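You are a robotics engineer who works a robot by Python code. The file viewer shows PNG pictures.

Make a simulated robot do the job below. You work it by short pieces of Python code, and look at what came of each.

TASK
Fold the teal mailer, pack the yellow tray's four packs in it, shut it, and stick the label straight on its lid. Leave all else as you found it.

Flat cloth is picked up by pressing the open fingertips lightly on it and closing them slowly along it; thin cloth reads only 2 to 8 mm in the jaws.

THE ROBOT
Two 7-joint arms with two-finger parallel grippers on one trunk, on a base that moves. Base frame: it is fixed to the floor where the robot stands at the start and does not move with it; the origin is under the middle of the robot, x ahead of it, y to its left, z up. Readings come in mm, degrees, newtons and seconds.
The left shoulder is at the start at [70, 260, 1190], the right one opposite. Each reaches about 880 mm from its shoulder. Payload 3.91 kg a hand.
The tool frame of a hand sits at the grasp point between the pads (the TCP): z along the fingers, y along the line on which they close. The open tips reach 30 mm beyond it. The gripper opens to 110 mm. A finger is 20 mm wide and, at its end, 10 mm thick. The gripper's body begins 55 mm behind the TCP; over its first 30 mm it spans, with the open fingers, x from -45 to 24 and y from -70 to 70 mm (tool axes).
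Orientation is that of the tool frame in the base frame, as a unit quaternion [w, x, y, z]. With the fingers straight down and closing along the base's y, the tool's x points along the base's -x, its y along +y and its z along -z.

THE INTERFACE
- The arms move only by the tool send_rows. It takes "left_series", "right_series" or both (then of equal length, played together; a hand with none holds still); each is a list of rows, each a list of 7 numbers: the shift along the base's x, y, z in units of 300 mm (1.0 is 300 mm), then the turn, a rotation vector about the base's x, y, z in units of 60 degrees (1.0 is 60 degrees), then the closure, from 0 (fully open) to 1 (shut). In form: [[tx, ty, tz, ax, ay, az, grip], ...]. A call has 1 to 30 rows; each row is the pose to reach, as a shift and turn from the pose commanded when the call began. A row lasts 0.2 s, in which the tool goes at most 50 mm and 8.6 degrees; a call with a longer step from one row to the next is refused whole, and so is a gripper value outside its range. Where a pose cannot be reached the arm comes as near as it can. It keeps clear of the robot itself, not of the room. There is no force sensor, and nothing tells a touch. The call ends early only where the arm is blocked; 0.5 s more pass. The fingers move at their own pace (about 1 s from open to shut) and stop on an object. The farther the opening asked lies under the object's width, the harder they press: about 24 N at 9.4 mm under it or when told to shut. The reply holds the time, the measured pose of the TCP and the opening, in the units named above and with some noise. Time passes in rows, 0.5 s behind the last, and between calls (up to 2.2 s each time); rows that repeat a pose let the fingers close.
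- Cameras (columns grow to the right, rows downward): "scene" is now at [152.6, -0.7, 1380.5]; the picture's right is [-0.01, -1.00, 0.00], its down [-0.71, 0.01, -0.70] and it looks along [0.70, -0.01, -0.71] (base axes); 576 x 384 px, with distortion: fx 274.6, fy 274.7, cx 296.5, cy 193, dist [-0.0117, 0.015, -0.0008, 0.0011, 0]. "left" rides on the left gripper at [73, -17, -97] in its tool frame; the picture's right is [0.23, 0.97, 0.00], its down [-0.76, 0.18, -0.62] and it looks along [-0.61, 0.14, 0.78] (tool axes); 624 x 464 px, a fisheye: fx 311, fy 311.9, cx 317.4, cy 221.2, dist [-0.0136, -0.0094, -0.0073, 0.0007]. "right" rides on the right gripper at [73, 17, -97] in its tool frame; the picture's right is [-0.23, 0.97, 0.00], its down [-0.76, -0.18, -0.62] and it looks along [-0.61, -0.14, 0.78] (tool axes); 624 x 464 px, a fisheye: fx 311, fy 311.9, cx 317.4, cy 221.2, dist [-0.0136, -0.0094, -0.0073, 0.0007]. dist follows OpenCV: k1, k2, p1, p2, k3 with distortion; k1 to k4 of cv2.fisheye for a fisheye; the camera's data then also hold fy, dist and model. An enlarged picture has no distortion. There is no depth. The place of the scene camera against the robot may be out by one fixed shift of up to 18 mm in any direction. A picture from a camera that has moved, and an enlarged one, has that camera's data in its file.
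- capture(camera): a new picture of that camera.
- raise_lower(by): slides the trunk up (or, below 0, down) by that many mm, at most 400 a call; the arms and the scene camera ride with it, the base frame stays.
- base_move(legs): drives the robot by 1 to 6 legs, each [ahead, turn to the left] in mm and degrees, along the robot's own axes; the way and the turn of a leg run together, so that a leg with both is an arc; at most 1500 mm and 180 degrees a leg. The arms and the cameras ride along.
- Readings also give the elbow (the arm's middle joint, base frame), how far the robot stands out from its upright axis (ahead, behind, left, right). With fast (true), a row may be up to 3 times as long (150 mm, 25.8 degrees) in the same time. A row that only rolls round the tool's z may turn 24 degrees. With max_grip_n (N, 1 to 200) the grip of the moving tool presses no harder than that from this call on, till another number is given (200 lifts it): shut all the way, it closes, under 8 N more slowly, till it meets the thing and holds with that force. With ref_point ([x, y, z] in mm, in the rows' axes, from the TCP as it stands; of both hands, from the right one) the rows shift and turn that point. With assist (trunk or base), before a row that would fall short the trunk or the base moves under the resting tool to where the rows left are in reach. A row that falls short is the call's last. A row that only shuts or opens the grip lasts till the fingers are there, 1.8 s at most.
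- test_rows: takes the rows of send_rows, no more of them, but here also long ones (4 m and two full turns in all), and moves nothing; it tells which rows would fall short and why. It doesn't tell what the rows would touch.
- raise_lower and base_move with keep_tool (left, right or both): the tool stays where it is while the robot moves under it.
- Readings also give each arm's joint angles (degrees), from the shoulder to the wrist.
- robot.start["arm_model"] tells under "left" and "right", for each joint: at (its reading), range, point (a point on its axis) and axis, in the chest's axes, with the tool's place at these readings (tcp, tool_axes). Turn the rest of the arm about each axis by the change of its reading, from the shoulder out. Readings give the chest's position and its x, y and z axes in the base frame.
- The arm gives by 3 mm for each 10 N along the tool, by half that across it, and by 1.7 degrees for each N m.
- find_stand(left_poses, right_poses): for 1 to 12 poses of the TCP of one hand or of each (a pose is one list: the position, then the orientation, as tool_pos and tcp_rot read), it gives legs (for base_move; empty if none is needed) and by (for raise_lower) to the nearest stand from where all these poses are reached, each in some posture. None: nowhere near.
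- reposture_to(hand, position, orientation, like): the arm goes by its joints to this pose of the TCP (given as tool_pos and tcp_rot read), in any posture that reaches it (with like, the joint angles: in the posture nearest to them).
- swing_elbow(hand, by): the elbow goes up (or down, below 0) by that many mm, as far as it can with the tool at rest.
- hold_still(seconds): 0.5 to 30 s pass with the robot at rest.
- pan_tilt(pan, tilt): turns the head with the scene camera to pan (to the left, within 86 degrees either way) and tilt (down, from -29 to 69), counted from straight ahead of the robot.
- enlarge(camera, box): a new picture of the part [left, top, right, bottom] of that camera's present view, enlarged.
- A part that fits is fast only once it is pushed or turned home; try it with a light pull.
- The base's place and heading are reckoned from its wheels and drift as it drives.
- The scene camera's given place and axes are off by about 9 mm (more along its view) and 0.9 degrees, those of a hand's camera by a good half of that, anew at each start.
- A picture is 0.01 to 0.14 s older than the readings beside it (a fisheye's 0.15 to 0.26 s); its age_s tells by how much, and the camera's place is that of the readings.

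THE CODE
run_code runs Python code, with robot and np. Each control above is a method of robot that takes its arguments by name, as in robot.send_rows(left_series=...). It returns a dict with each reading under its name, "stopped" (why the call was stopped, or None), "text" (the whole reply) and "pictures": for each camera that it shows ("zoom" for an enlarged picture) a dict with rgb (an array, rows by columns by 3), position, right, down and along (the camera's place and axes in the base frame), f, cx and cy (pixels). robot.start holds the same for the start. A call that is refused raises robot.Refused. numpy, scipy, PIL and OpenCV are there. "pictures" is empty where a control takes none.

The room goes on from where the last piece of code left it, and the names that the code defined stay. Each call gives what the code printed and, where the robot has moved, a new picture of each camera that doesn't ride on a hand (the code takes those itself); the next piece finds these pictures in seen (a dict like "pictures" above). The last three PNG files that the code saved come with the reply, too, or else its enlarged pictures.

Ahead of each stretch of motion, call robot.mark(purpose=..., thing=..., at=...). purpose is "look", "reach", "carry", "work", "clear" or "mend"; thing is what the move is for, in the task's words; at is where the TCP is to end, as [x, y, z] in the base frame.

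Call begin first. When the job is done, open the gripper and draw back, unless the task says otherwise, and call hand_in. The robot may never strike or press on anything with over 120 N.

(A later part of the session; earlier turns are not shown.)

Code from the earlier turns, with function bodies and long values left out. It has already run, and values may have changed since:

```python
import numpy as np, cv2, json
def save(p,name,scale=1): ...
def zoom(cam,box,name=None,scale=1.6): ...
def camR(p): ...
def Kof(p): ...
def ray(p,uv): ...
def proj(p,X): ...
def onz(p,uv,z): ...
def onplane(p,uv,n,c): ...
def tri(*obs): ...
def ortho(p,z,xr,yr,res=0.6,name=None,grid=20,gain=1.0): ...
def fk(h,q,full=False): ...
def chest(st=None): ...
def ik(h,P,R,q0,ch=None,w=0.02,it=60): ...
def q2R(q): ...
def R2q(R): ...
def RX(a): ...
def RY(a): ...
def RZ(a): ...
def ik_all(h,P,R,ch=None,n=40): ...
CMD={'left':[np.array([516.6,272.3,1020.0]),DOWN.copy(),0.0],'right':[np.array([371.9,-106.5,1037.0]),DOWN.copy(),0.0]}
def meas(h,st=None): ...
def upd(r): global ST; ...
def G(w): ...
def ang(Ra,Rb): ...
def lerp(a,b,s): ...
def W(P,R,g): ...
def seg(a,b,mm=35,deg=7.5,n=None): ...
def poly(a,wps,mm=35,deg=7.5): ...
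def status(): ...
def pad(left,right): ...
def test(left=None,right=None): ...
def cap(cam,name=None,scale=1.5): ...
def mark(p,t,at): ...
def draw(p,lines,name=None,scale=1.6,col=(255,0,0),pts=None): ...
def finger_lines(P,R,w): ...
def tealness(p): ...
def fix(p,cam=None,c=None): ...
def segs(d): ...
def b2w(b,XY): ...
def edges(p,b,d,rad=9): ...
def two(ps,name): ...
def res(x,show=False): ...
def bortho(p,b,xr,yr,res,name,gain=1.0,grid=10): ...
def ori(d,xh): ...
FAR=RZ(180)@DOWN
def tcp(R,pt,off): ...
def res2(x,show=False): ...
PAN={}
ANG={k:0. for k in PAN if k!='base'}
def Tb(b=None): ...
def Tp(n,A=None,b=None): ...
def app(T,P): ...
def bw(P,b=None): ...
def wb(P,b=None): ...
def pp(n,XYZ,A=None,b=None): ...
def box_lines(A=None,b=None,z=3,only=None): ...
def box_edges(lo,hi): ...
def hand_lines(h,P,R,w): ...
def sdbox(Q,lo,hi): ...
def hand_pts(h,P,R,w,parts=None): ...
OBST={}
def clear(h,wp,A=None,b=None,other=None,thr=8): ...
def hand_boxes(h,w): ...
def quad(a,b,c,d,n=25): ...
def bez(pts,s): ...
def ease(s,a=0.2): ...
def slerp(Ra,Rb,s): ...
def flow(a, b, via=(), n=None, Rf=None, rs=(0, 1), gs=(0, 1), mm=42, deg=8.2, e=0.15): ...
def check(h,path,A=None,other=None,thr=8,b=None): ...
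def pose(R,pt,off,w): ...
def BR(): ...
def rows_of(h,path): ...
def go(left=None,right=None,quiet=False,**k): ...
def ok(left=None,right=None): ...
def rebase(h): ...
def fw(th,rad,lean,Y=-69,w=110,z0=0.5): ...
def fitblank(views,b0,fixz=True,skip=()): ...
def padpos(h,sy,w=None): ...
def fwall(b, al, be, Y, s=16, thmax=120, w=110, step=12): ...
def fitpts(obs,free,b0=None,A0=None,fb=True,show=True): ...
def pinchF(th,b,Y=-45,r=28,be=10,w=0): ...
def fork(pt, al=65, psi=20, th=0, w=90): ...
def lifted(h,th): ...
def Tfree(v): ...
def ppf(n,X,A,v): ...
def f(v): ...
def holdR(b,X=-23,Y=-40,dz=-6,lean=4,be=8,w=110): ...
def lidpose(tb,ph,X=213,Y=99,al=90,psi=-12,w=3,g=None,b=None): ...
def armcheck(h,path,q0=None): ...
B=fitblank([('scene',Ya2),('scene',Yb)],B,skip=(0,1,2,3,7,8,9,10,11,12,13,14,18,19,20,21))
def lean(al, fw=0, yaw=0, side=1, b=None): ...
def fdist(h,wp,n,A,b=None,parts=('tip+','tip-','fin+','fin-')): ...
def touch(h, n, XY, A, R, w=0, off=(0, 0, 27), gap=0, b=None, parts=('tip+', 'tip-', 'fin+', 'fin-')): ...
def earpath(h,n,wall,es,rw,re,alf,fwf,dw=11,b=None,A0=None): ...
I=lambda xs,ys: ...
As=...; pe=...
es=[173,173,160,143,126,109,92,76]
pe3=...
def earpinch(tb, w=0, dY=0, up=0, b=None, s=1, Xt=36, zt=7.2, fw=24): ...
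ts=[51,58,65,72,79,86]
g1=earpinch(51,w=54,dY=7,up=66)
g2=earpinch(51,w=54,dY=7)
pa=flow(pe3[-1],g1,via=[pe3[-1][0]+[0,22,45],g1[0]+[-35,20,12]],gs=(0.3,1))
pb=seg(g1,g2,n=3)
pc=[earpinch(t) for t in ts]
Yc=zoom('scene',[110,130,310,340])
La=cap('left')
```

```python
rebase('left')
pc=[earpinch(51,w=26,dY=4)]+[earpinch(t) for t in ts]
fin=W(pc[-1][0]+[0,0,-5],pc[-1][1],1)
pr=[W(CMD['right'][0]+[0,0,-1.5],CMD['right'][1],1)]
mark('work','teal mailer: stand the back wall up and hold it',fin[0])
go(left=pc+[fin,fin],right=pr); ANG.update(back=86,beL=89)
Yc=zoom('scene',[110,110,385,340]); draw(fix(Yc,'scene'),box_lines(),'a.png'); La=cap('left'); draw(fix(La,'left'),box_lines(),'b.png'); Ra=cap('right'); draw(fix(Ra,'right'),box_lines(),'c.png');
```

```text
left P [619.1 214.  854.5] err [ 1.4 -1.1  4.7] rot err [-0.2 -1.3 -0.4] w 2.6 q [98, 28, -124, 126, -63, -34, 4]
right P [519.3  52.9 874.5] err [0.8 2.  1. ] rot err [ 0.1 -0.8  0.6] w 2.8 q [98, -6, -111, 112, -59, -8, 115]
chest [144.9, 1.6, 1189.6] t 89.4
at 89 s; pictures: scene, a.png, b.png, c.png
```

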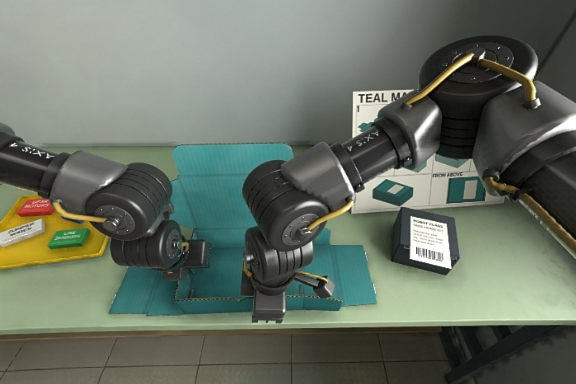

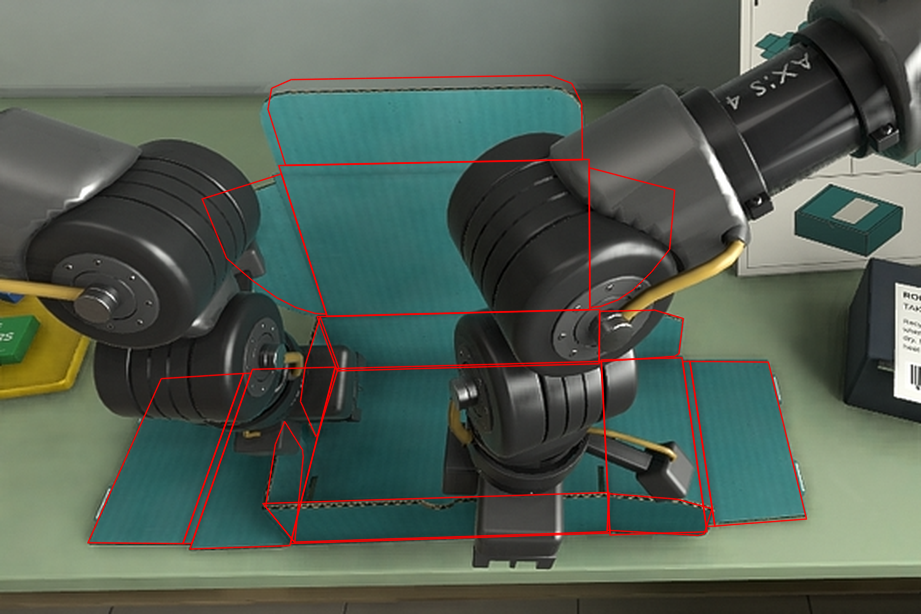

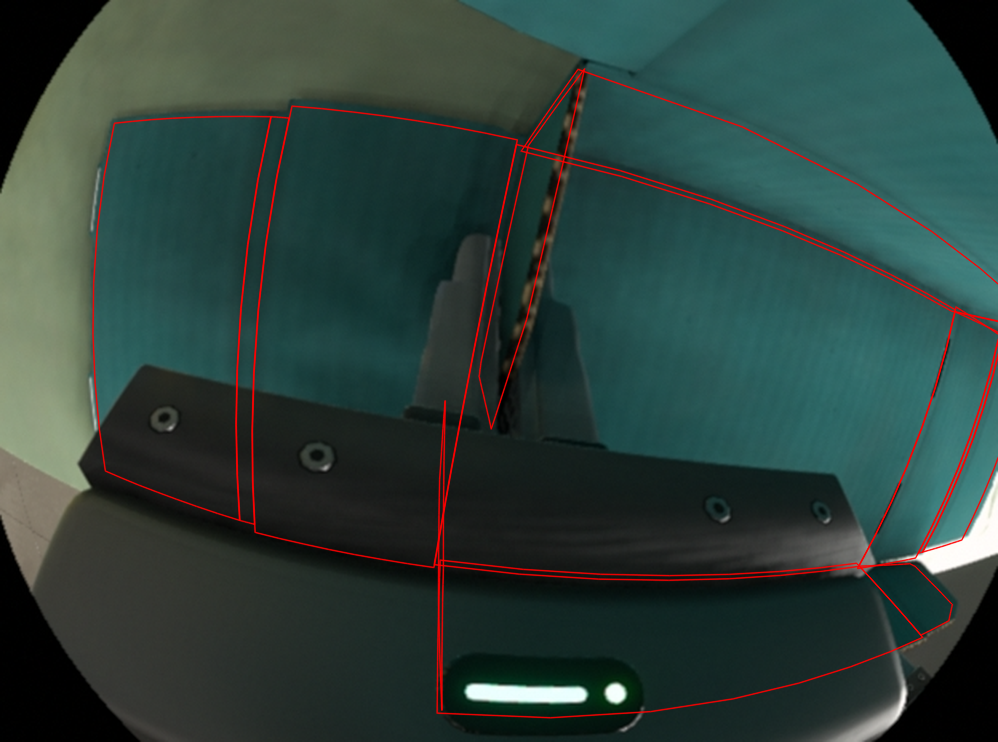

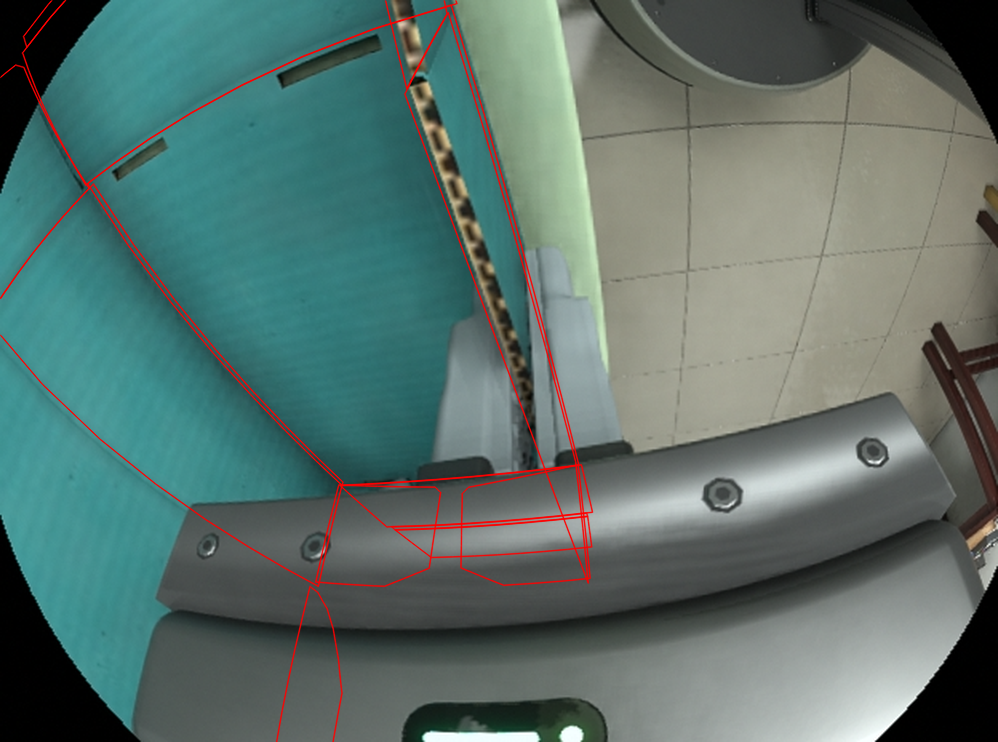

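```python
Ya2=zoom('scene',[100,240,200,330]); Yb=zoom('scene',[300,215,390,330])
B=fitblank([('scene',Ya2),('scene',Yb)],B,skip=(0,1,2,3,7,8,9,10,11,12,13,14,18,19,20,21))
ANG.update(back=85,lid=-2,tuck=8,front=82,beR=-3,feR=-4); rebase('right')
es=[-3,10,26,42,58,74,90,106,122,138,150,160,168]
pe,As=earpath('right','beR','back',es,I([0,160],[32,32]),I([0,160],[53,55]),I([0,90,168],[44,52,52]),I([0,90,168],[0,18,42]),dw=0)
pre=touch('right','beR',(108,-168),ANG,pe[0][1],gap=9)
a=CMD['right']; o1=W(a[0]+[-2,0,3],a[1],G(26)); o2=W(a[0]+[-3,-8,58],a[1],G(30))
pa=[o1]+seg(o1,o2,n=2)+flow(o2,pre,via=[o2[0]+[20,-120,25],pre[0]+[-20,-90,50],pre[0]+[25,-60,30]],mm=45,gs=(0.2,0.8))
print(len(pa)); check('right',pa,other=CMD['left'],thr=12); check('right',pe,A=As,other=CMD['left'],thr=12); armcheck('right',pa+pe); test(right=pa+pe);
```

```text
fit [598.1  98.2   1.2] n 35 med 0.19
16
right near: {'body/wingR': (3.3, 15), 'cam/card': (5.6, 15), 'fin+/front': (8.5, 0), 'tip+/front': (8.7, 1), 'tip-/beR': (8.7, 15), 'fin-/beR': (8.7, 15), 'fin+/beR': (8.8, 15), 'tip+/beR': (8.9, 15), 'tip-/front': (10.6, 0)}
right near: {'cam/wingR': (-5.9, 12), 'tip-/beR': (-0.3, 0), 'fin-/beR': (-0.3, 0), 'tip+/beR': (-0.1, 0), 'fin+/beR': (-0.1, 0), 'body/outR': (0.6, 12), 'body/table': (2.0, 12), 'body/wingR': (3.8, 0), 'body/topR': (6.0, 9), 'house/stand': (7.2, 2), 'body/inR': (8.4, 9), 'tip+/back': (10.1, 12)}
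right arm lowest (897, 28, array([ 567., -138.,  955.])) {} q end [  73.   30. -113.  112.    4.  -25.  -65.]
every row is in reach
at 89 s; pictures: scene, 287_zoom.png, 288_zoom.png
```

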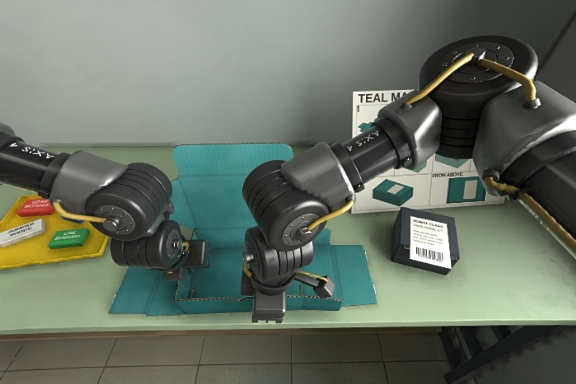

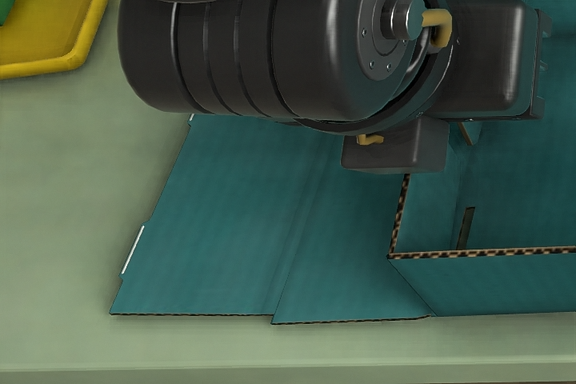

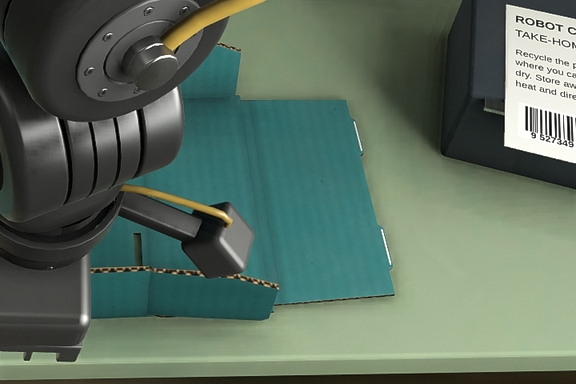

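```python
import itertools
def minclear(h,wp,A,other=None,ignore=(),b=None):
    c={k:v for k,v in clear(h,wp,A,b,other,thr=40).items() if not any(k.split('/')[1]==n and k[:3] in('tip','fin') for n in ignore)}
    return min(c.items(),key=lambda kv:kv[1]) if c else ('',40)
def search(h,n,XY,A,als,fws,yaws,other=None,ignore=(),top=4,w=0,off=(0,0,27)):
    s=1 if h=='left' else -1; out=[]
    for al,fw,yaw in itertools.product(als,fws,yaws):
        wp=touch(h,n,XY,A,lean(al,fw,yaw,side=s),w=w,off=off); out.append((minclear(h,wp,A,other,ignore),al,fw,yaw))
    out.sort(key=lambda o:-o[0][1]); print(out[:top])
search('right','beR',(110,-169),dict(ANG,beR=-3),[42,48,54],[-5,5,15],[-10,0,10],ignore=('beR','wingR'))
search('right','beR',(112,-169),dict(ANG,beR=35),[42,48,54],[0,10,20],[-15,0],ignore=('beR',))
search('right','beR',(112,-170),dict(ANG,beR=168),[35,45,52],[10,22,34],[-40,-25,-10],ignore=('beR','back'))
```

```text
[(('house/stand', 12.9), 54, 5, -10), (('house/stand', 12.4), 54, -5, -10), (('body/wingR', 12.0), 48, 5, 0), (('house/stand', 11.7), 48, 15, 0)]
[(('body/wingR', 26.0), 42, 10, -15), (('tip+/outR', 24.8), 42, 20, -15), (('house/stand', 21.1), 42, 10, 0), (('house/stand', 18.0), 42, 20, 0)]
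[(('house/feR', 17.3), 45, 34, -25), (('house/feR', 16.9), 35, 34, -25), (('house/feR', 14.2), 45, 10, -40), (('body/feR', 13.0), 35, 22, -40)]
at 89 s; pictures: none, as the robot has not moved
```

```python
def earpath2(h,n,es,rw,re,alf,fwf,yawf,A0=None):
    out=[];As=[]; s=1 if n[-1]=='L' else -1; sx=1 if n[0]=='b' else -1; A0=ANG if A0 is None else A0
    for e in es:
        A=dict(A0); A[n]=e
        out.append(touch(h,n,(sx*(75.5+rw(e)),s*(115+re(e))),A,lean(alf(e),fwf(e),yawf(e),side=s))); As.append(A)
    return out,As
es=[-3,10,26,42,58,74,90,106,122,138,150,160,169]
argsB=(I([0,160],[35,36]),I([0,160],[54,55]),I([0,35,168],[48,43,42]),I([0,35,168],[7,10,33]),I([0,35,168],[-3,-12,-25]))
pe,As=earpath2('right','beR',es,*argsB)
pre=touch('right','beR',(111,-169),ANG,pe[0][1],gap=7)
pa=[o1]+seg(o1,o2,n=2)+flow(o2,pre,via=[o2[0]+[20,-120,25],pre[0]+[-30,-90,50],pre[0]+[15,-62,34]],mm=45,gs=(0.2,0.8))
print(len(pa)); check('right',pa,other=CMD['left'],thr=12); check('right',pe,A=As,other=CMD['left'],thr=12); armcheck('right',pa+pe)
if ok(right=pa):
    mark('reach','teal mailer: back-right ear',pre[0])
    go(right=poly(CMD['right'],pa,mm=48,deg=8.5))
    Yc=zoom('scene',[200,130,420,340]); draw(fix(Yc,'scene'),box_lines(),'a.png'); Ra=cap('right'); draw(fix(Ra,'right'),box_lines(),'c.png')
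```

```text
16
right near: {'tip-/beR': (6.4, 15), 'fin-/beR': (6.4, 15), 'fin+/beR': (7.0, 15), 'tip+/beR': (7.1, 15), 'fin+/front': (8.5, 0), 'tip+/front': (8.7, 1), 'tip-/front': (10.6, 0), 'body/wingR': (10.8, 15)}
right near: {'tip-/beR': (-0.5, 0), 'fin-/beR': (-0.5, 0), 'tip+/beR': (0.4, 0), 'fin+/beR': (0.7, 0), 'house/stand': (9.7, 1), 'tip+/back': (10.0, 12), 'tip-/back': (10.7, 12), 'body/wingR': (11.5, 0)}
right arm lowest (936, 28, array([518., -61., 994.])) {} q end [  84.   13. -113.  117.  -33.  -60.   -2.]
every row is in reach
left P [619.1 213.8 854.4] err [ 1.4 -1.3  4.6] rot err [-0.1 -1.1 -0.3] w 2.6 q [98, 28, -124, 126, -63, -34, 4]
right P [703.  -88.1 872.2] err [-1.  -0.9 -0.3] rot err [-0.3  0.1 -0.7] w 0.0 q [85, 35, -111, 96, -21, 11, -29]
chest [144.0, 0.3, 1190.8] t 93.1
at 93 s; pictures: scene, a.png, c.png
```

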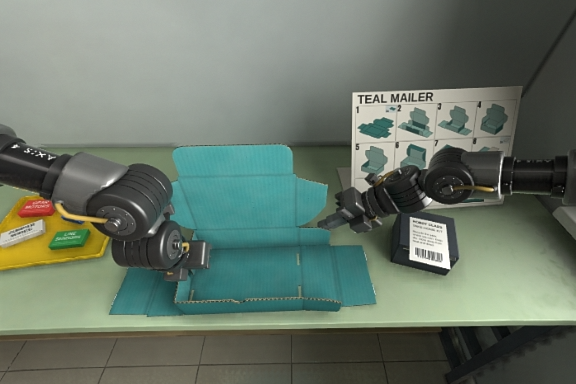

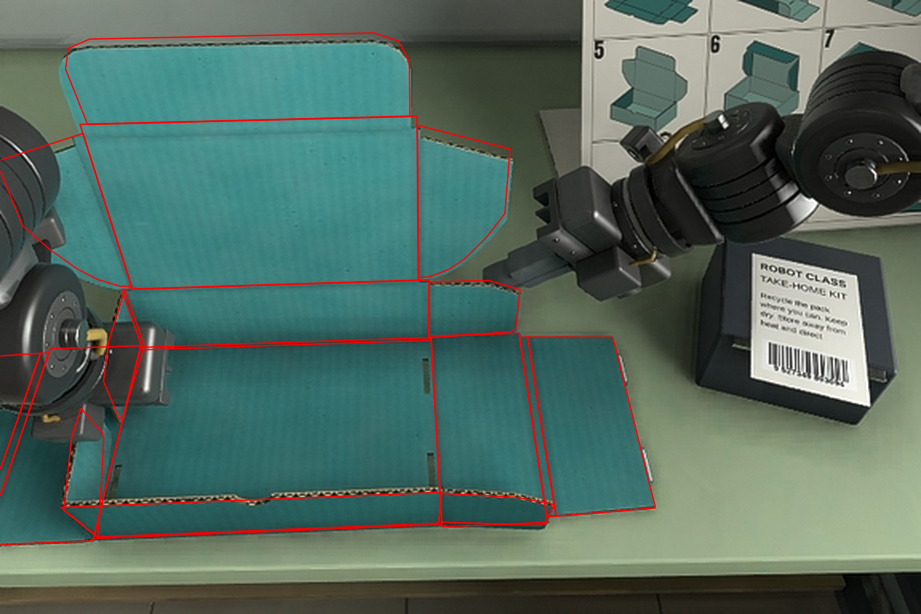

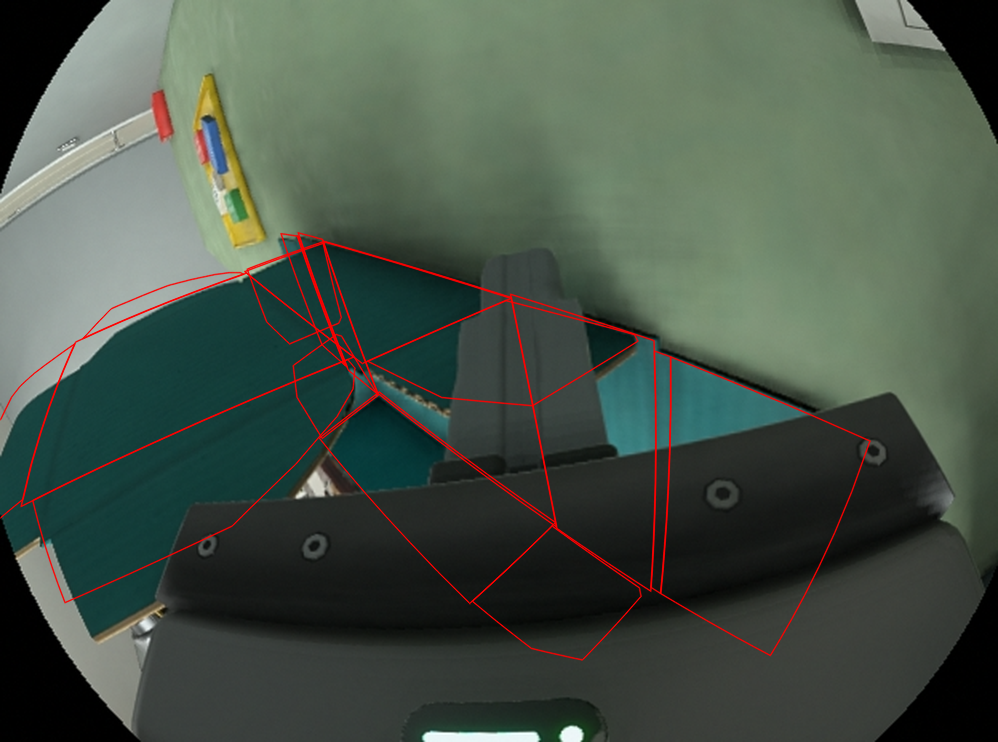

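```python
ANG.update(lid=2,tuck=4,front=84); rebase('right')
check('right',pe,A=[dict(ANG,beR=e) for e in es],other=CMD['left'],thr=10)
if ok(right=pe):
    mark('work','teal mailer: fold the back-right ear in',pe[-1][0])
    go(right=poly(CMD['right'],pe,mm=48,deg=8.5)+[pe[-1]])
    Yc=zoom('scene',[200,130,420,340]); draw(fix(Yc,'scene'),box_lines(dict(ANG,beR=169)),'a.png'); La=cap('left'); draw(fix(La,'left'),box_lines(dict(ANG,beR=169)),'b.png'); Ra=cap('right'); draw(fix(Ra,'right'),box_lines(dict(ANG,beR=169),only=['beR','back']),'c.png')
```

```text
right near: {'tip-/beR': (-0.5, 0), 'fin-/beR': (-0.5, 0), 'tip+/beR': (0.4, 0), 'fin+/beR': (0.7, 0), 'house/stand': (9.7, 1), 'tip+/back': (10.0, 12)}
every row is in reach
left P [619.1 215.9 854.3] err [1.4 0.8 4.5] rot err [-0.1 -0.7  0.1] w 2.6 q [98, 28, -124, 126, -63, -33, 4]
right P [640.4  24.6 877. ] err [0.9 0.4 1. ] rot err [-0.2  0.3  0.4] w 0.0 q [84, 14, -113, 117, -32, -59, -3]
chest [143.4, 1.3, 1189.8] t 96.8
at 97 s; pictures: scene, a.png, b.png, c.png
```

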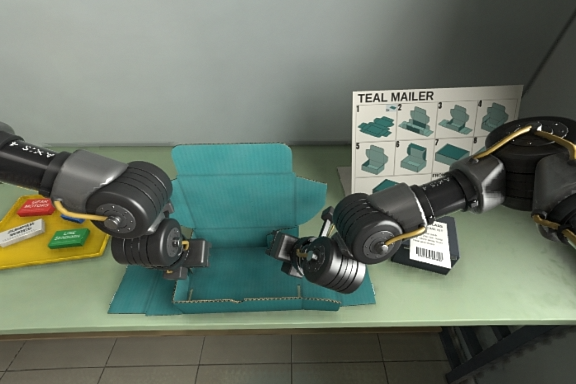

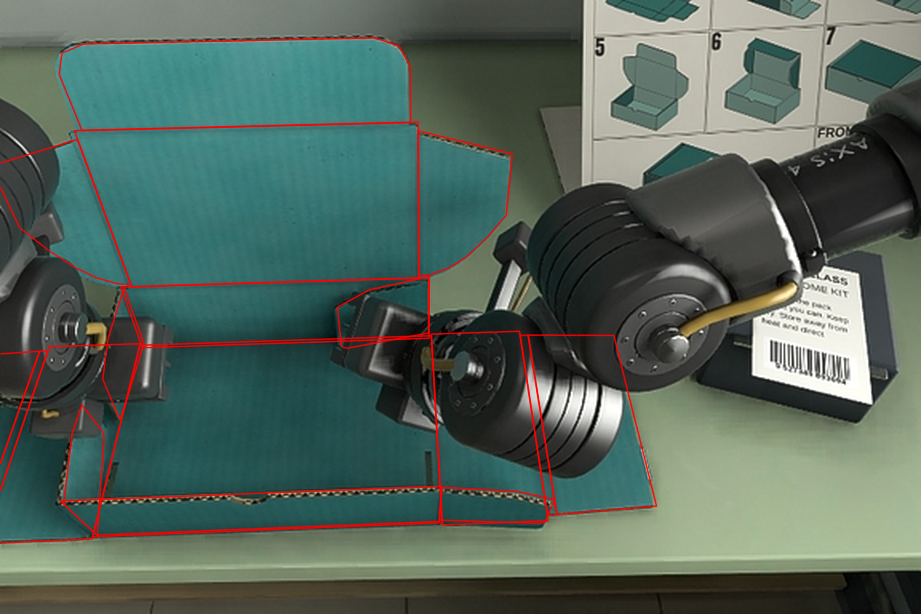

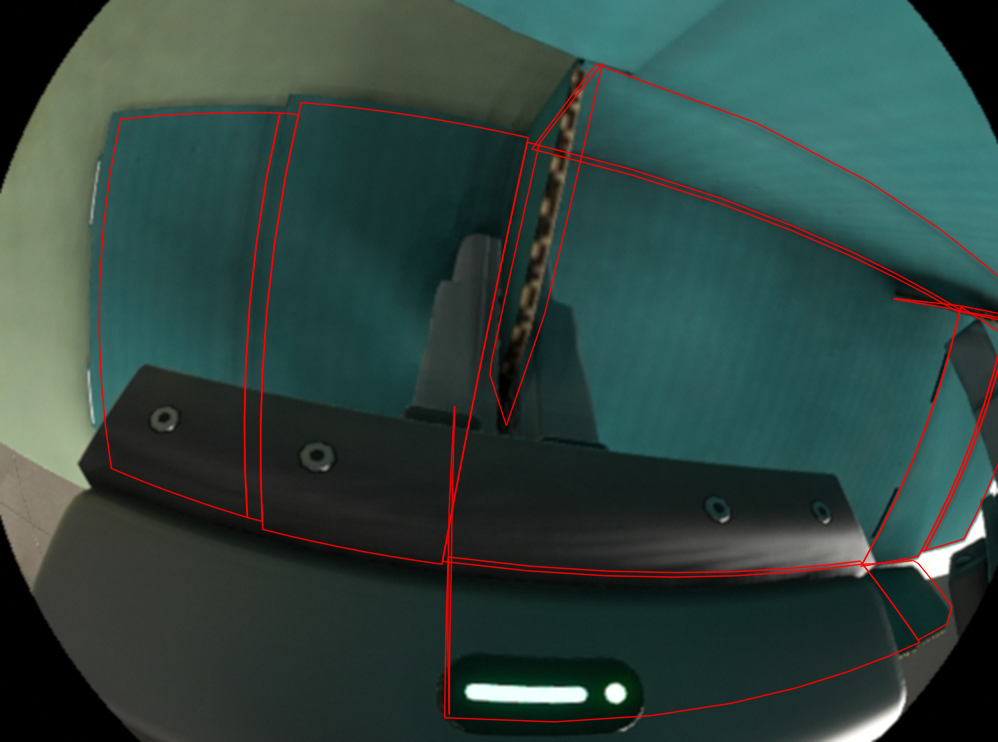

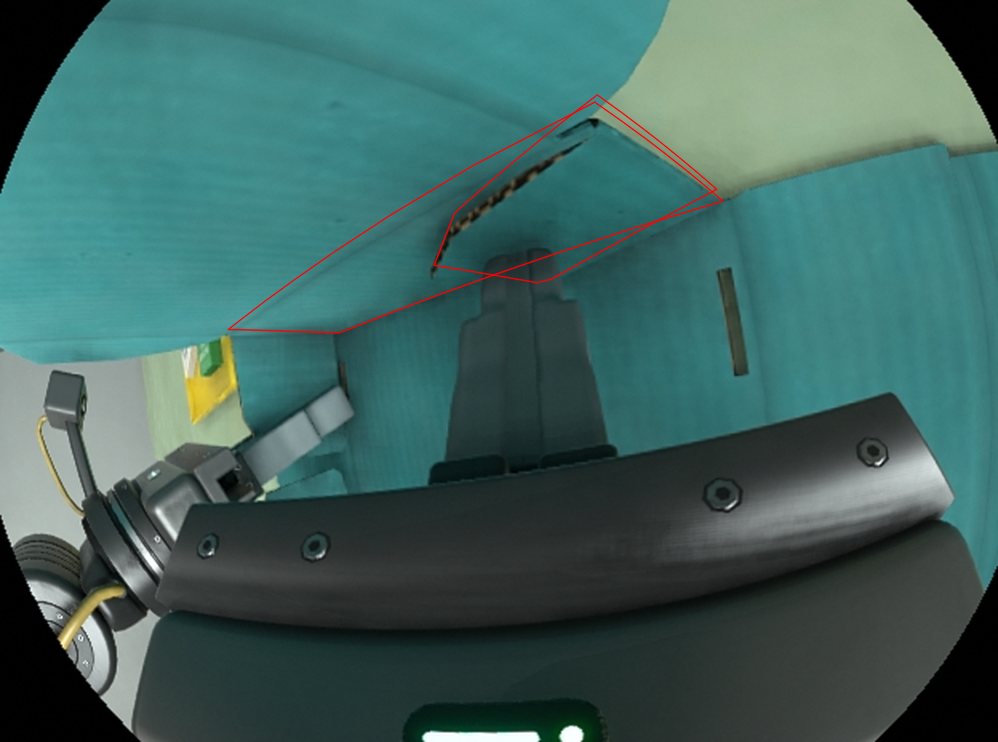

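```python
es=[158,141,124,107,90,73]
pb,_=earpath2('right','beR',es,argsB[0],argsB[1],I([73,168],[44,42]),I([73,168],[14,33]),I([73,168],[-10,-25]))
ANG.update(beR=81)
es=[-4,10,26,42,58,74,90,106,122,138,150,160,168]
argsF=(I([0,160],[27,24]),I([0,160],[53,56]),I([0,90,168],[46,46,40]),I([0,90,168],[8,2,-4]),I([0,168],[0,0]))
pe,As=earpath2('right','feR',es,*argsF)
pre=touch('right','feR',(-103,-168),ANG,pe[0][1],gap=10)
pa=flow(pb[-1],pre,via=[bw((0,-250,60)),bw((-85,-275,62)),pre[0]+[-22,-60,8]],mm=45)
print(len(pa)); check('right',pa,other=CMD['left'],thr=12); check('right',pe,A=As,other=CMD['left'],thr=12); armcheck('right',pb+pa+pe)
if ok(right=pb+pa+pe):
    mark('reach','teal mailer: front-right ear',pre[0])
    go(right=poly(CMD['right'],pb+pa,mm=48,deg=8.5))
    Yc=zoom('scene',[200,130,420,340]); draw(fix(Yc,'scene'),box_lines(),'a.png'); Ra=cap('right'); draw(fix(Ra,'right'),box_lines(),'c.png')
```

```text
8
right near: {'body/stand': (2.3, 1), 'house/stand': (5.6, 1), 'tip+/feR': (9.9, 7), 'fin+/feR': (10.4, 7), 'tip-/feR': (10.4, 7), 'fin-/feR': (10.4, 7)}
right near: {'tip+/feR': (-0.1, 0), 'tip-/feR': (0.3, 12), 'fin-/feR': (0.4, 0), 'fin+/feR': (0.7, 0), 'tip+/front': (11.0, 12), 'tip-/front': (11.9, 12)}
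right arm lowest (937, 13, array([ 480., -227.,  995.])) {} q end [  88.   21. -115.  116.  -27.   -8.   -4.]
every row is in reach
left P [619.1 215.9 854.3] err [1.4 0.8 4.5] rot err [-0.  -0.7 -0. ] w 2.5 q [98, 28, -124, 125, -62, -33, 4]
right P [496.4 -91.6 863. ] err [ 1.4 -1.8 -1.7] rot err [0.  0.3 0.5] w 0.0 q [81, 44, -119, 133, -17, -19, -32]
chest [144.3, 1.3, 1191.3] t 100.1
at 100 s; pictures: scene, a.png, c.png
```

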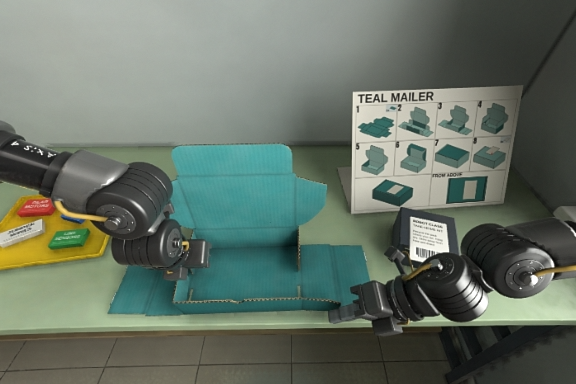

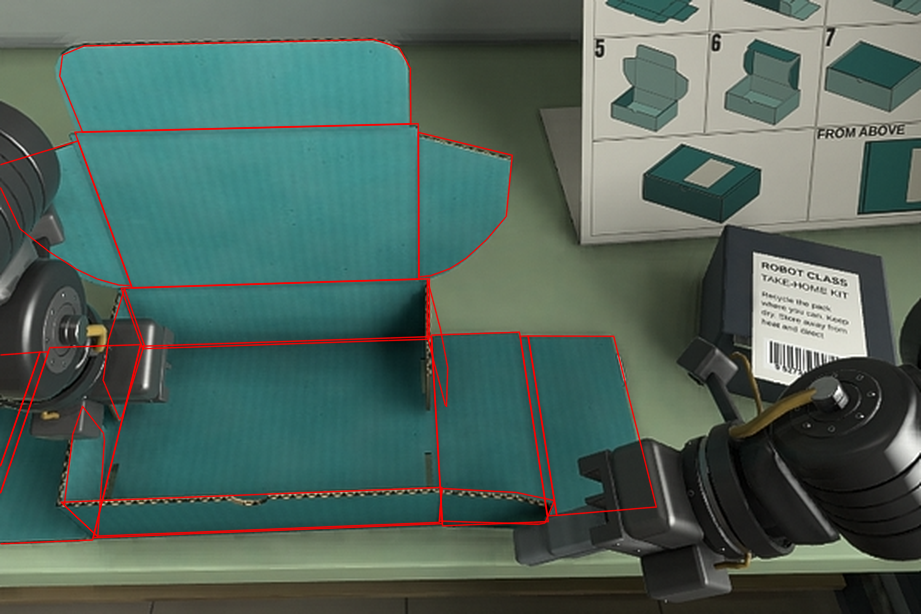

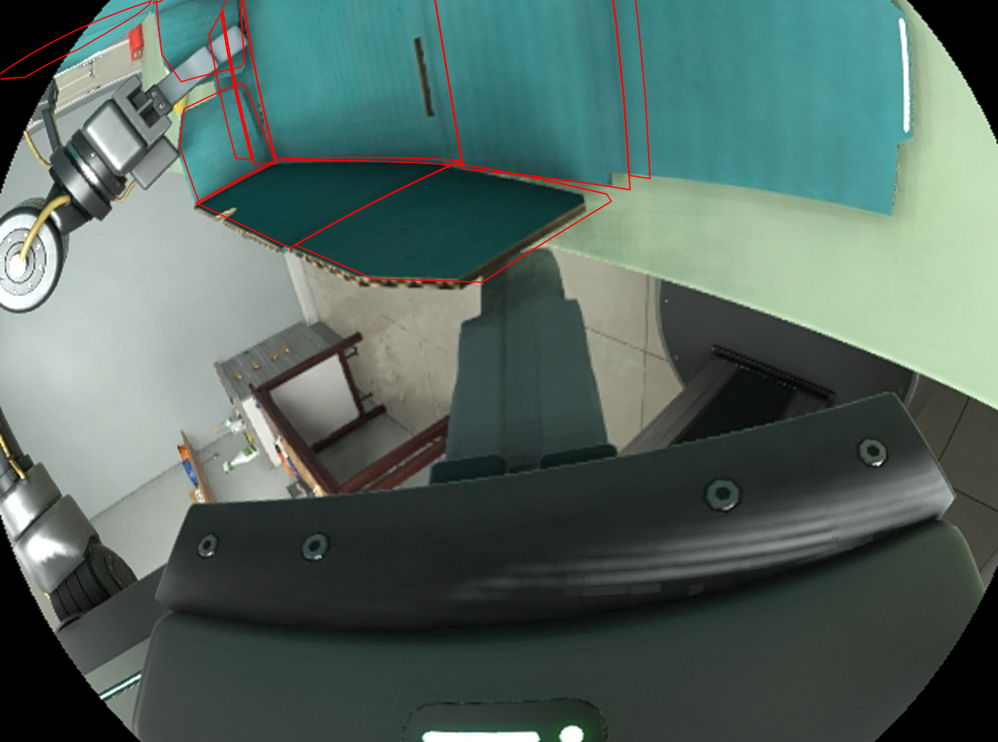

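```python
ANG.update(beR=96); rebase('right')
es=[-4,10,26,42,58,74,90,106,122,138,150,158,164]
pe,As=earpath2('right','feR',es,*argsF)
def gate(h,path,A=None,other=None,ignore=(),lim=5):
    bad={}
    for i,wp in enumerate(path):
        o=None if other is None else (other[min(i,len(other)-1)] if isinstance(other[0],list) else other)
        for k,d in clear(h,wp,A[i] if isinstance(A,list) else A,None,o,lim).items():
            if k.split('/')[1] in ignore and k[:3] in('tip','fin'): continue
            if k in ignore: continue
            if k not in bad or d<bad[k][0]: bad[k]=(d,i)
    if bad: print('TOO NEAR',h,bad)
    return not bad
if gate('right',pe,As,CMD['left'],('feR',)) and ok(right=pe):
    mark('work','teal mailer: fold the front-right ear in',pe[-1][0])
    go(right=poly(CMD['right'],pe,mm=48,deg=8.5)+[pe[-1]])
    Yc=zoom('scene',[200,200,400,340]); draw(fix(Yc,'scene'),box_lines(As[-1]),'a.png'); Ra=cap('right'); draw(fix(Ra,'right'),box_lines(As[-1],only=['feR','front']),'c.png')
```

```text
every row is in reach
left P [619.2 216.  854.2] err [1.5 0.9 4.4] rot err [-0.1 -0.7  0.1] w 2.5 q [98, 28, -124, 126, -62, -33, 4]
right P [552.5  17.  870.2] err [2.1 1.9 1.4] rot err [-0.1 -0.3 -0.3] w 0.0 q [88, 21, -114, 116, -27, -8, -5]
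chest [144.4, 1.8, 1189.3] t 103.0
at 103 s; pictures: scene, a.png, c.png
```

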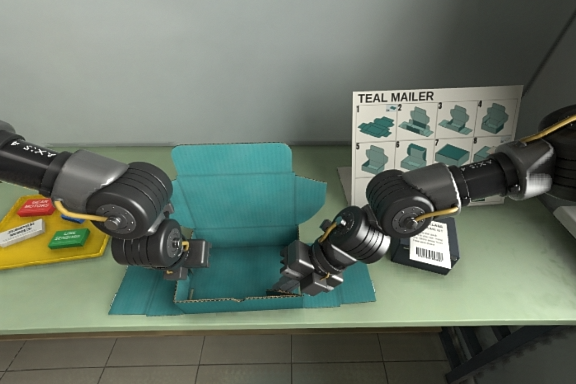

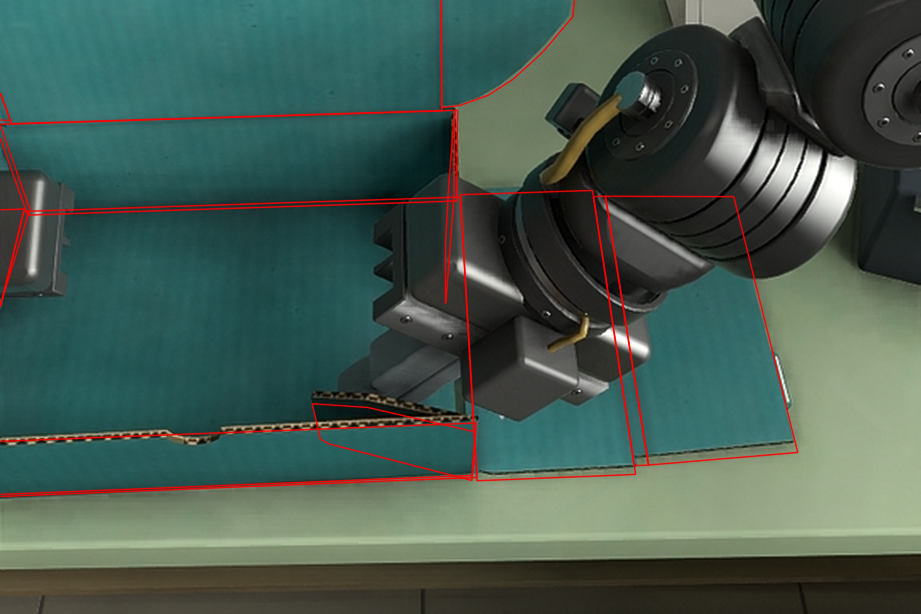

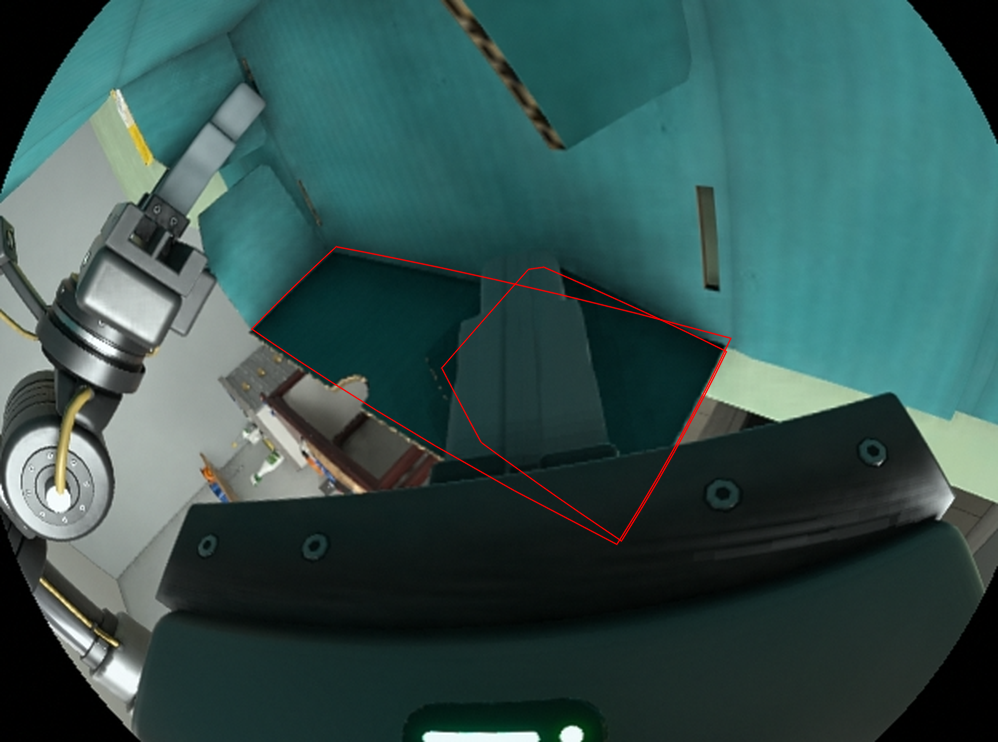

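```python
import inspect
status()
print(B, ANG)
print(argsF, argsB)
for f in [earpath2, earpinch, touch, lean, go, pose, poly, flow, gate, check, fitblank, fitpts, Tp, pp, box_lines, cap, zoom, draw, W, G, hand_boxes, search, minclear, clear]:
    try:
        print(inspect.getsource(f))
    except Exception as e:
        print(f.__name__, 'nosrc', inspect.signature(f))
print(PAN)
print(OBST)
```

```text
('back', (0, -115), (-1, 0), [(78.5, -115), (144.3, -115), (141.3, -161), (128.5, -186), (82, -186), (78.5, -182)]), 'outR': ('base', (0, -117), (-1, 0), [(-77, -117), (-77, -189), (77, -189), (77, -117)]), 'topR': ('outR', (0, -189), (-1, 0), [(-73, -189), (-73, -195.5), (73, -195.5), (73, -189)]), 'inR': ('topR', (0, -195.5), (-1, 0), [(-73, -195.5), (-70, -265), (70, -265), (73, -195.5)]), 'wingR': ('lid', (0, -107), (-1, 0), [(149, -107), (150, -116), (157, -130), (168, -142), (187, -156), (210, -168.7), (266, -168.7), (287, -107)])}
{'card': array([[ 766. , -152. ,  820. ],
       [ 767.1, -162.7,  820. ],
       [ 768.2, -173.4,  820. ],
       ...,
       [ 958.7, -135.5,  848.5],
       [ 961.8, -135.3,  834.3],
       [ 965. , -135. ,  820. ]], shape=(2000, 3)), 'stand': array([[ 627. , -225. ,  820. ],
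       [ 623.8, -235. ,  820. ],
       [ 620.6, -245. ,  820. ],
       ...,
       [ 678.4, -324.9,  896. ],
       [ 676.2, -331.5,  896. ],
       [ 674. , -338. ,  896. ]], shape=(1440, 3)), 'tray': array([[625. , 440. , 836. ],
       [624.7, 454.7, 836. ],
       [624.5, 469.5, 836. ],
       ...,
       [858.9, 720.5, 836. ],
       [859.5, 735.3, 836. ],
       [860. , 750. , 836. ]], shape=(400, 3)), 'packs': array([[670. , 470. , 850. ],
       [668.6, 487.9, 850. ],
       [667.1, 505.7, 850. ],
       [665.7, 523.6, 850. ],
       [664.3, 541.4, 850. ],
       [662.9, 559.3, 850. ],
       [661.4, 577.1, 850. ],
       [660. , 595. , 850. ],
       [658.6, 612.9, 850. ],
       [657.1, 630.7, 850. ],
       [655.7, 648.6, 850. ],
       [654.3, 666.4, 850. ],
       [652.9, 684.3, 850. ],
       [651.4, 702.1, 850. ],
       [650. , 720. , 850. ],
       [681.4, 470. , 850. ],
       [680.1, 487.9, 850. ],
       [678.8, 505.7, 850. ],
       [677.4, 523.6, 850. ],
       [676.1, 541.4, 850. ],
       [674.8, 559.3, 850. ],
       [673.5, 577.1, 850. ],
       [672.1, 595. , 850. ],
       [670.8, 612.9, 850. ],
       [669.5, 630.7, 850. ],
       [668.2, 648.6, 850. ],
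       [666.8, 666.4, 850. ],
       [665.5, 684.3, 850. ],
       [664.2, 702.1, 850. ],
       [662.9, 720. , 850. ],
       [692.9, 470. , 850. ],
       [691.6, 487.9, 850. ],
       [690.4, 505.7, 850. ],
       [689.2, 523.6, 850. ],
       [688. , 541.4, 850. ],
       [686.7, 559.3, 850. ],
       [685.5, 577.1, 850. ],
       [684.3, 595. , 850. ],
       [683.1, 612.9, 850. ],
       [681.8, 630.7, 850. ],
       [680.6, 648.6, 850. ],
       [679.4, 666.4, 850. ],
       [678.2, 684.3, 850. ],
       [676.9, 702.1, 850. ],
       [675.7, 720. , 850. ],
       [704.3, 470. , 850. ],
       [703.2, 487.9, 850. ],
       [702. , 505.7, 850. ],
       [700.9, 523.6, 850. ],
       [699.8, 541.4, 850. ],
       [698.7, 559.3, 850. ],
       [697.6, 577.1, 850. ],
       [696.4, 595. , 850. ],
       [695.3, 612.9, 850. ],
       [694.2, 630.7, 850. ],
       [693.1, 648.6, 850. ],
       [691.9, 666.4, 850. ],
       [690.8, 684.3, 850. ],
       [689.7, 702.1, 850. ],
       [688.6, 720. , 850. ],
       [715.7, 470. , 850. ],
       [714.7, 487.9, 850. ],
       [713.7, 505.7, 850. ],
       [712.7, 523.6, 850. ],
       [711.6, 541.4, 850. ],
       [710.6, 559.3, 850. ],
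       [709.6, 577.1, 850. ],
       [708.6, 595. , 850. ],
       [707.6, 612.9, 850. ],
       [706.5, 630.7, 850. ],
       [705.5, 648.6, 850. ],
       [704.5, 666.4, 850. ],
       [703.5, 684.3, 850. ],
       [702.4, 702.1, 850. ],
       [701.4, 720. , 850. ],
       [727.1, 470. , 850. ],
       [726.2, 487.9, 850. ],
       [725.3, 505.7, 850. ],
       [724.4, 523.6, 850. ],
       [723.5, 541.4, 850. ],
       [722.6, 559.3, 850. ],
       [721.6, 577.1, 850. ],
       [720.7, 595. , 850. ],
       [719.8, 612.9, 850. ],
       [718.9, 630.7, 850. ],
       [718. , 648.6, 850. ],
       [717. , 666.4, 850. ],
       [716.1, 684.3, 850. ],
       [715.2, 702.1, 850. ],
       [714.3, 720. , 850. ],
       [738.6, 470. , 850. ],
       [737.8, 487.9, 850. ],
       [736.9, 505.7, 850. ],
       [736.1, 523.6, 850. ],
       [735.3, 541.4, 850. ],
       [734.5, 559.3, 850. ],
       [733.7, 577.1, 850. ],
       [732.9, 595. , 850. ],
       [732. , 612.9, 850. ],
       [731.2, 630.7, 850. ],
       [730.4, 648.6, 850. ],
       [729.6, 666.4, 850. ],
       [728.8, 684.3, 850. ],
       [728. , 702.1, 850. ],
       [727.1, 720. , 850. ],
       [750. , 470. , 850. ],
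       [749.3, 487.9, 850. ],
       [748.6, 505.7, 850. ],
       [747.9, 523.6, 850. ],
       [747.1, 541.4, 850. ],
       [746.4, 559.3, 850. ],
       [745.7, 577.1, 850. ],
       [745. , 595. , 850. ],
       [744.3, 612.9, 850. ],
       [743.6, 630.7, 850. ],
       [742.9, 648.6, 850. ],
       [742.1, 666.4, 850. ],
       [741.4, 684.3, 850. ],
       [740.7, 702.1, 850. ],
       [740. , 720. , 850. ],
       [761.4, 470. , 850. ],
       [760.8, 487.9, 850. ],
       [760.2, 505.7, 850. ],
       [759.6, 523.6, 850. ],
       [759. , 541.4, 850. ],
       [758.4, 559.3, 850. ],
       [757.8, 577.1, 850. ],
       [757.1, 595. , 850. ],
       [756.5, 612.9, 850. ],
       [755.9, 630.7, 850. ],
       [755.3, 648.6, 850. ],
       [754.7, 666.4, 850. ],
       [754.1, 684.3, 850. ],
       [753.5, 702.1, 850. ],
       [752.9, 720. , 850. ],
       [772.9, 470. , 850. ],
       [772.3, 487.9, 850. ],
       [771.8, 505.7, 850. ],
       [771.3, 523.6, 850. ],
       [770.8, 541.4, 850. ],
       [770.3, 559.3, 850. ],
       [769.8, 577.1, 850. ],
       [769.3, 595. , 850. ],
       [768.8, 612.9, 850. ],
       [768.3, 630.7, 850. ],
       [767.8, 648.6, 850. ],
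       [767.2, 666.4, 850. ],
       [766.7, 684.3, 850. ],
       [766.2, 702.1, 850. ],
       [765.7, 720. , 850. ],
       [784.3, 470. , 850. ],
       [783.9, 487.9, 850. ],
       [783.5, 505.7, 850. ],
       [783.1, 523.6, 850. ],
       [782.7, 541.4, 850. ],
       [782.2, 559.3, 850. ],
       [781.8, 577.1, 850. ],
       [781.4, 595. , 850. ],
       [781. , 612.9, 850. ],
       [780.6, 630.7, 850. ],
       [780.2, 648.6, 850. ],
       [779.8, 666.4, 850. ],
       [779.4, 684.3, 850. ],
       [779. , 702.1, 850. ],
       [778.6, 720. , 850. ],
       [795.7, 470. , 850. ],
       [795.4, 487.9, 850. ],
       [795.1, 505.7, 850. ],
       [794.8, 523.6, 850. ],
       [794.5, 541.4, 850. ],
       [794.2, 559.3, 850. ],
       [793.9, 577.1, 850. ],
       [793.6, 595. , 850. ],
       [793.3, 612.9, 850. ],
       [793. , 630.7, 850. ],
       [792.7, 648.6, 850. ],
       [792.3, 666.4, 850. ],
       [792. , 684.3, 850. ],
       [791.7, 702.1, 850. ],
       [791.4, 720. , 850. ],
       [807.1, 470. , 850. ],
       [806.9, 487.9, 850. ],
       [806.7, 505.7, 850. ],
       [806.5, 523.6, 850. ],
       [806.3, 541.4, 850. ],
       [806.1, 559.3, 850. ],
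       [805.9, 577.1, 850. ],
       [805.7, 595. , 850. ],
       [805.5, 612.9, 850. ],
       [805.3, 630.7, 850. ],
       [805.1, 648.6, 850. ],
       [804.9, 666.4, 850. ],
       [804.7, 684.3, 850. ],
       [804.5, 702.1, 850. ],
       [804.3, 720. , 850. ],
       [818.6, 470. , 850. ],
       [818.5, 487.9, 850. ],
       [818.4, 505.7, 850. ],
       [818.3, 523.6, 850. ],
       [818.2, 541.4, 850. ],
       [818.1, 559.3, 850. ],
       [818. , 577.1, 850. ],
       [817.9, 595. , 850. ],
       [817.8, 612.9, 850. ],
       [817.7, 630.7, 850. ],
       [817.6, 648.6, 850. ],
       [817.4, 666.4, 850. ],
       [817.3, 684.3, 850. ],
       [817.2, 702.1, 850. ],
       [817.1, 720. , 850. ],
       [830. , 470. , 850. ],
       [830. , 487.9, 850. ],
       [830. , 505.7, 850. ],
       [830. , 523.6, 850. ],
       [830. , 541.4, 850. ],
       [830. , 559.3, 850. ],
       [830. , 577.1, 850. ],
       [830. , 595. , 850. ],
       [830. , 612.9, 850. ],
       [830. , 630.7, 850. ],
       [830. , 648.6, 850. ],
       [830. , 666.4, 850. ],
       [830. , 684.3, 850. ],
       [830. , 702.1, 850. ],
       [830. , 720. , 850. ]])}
at 103 s; pictures: none, as the robot has not moved
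```

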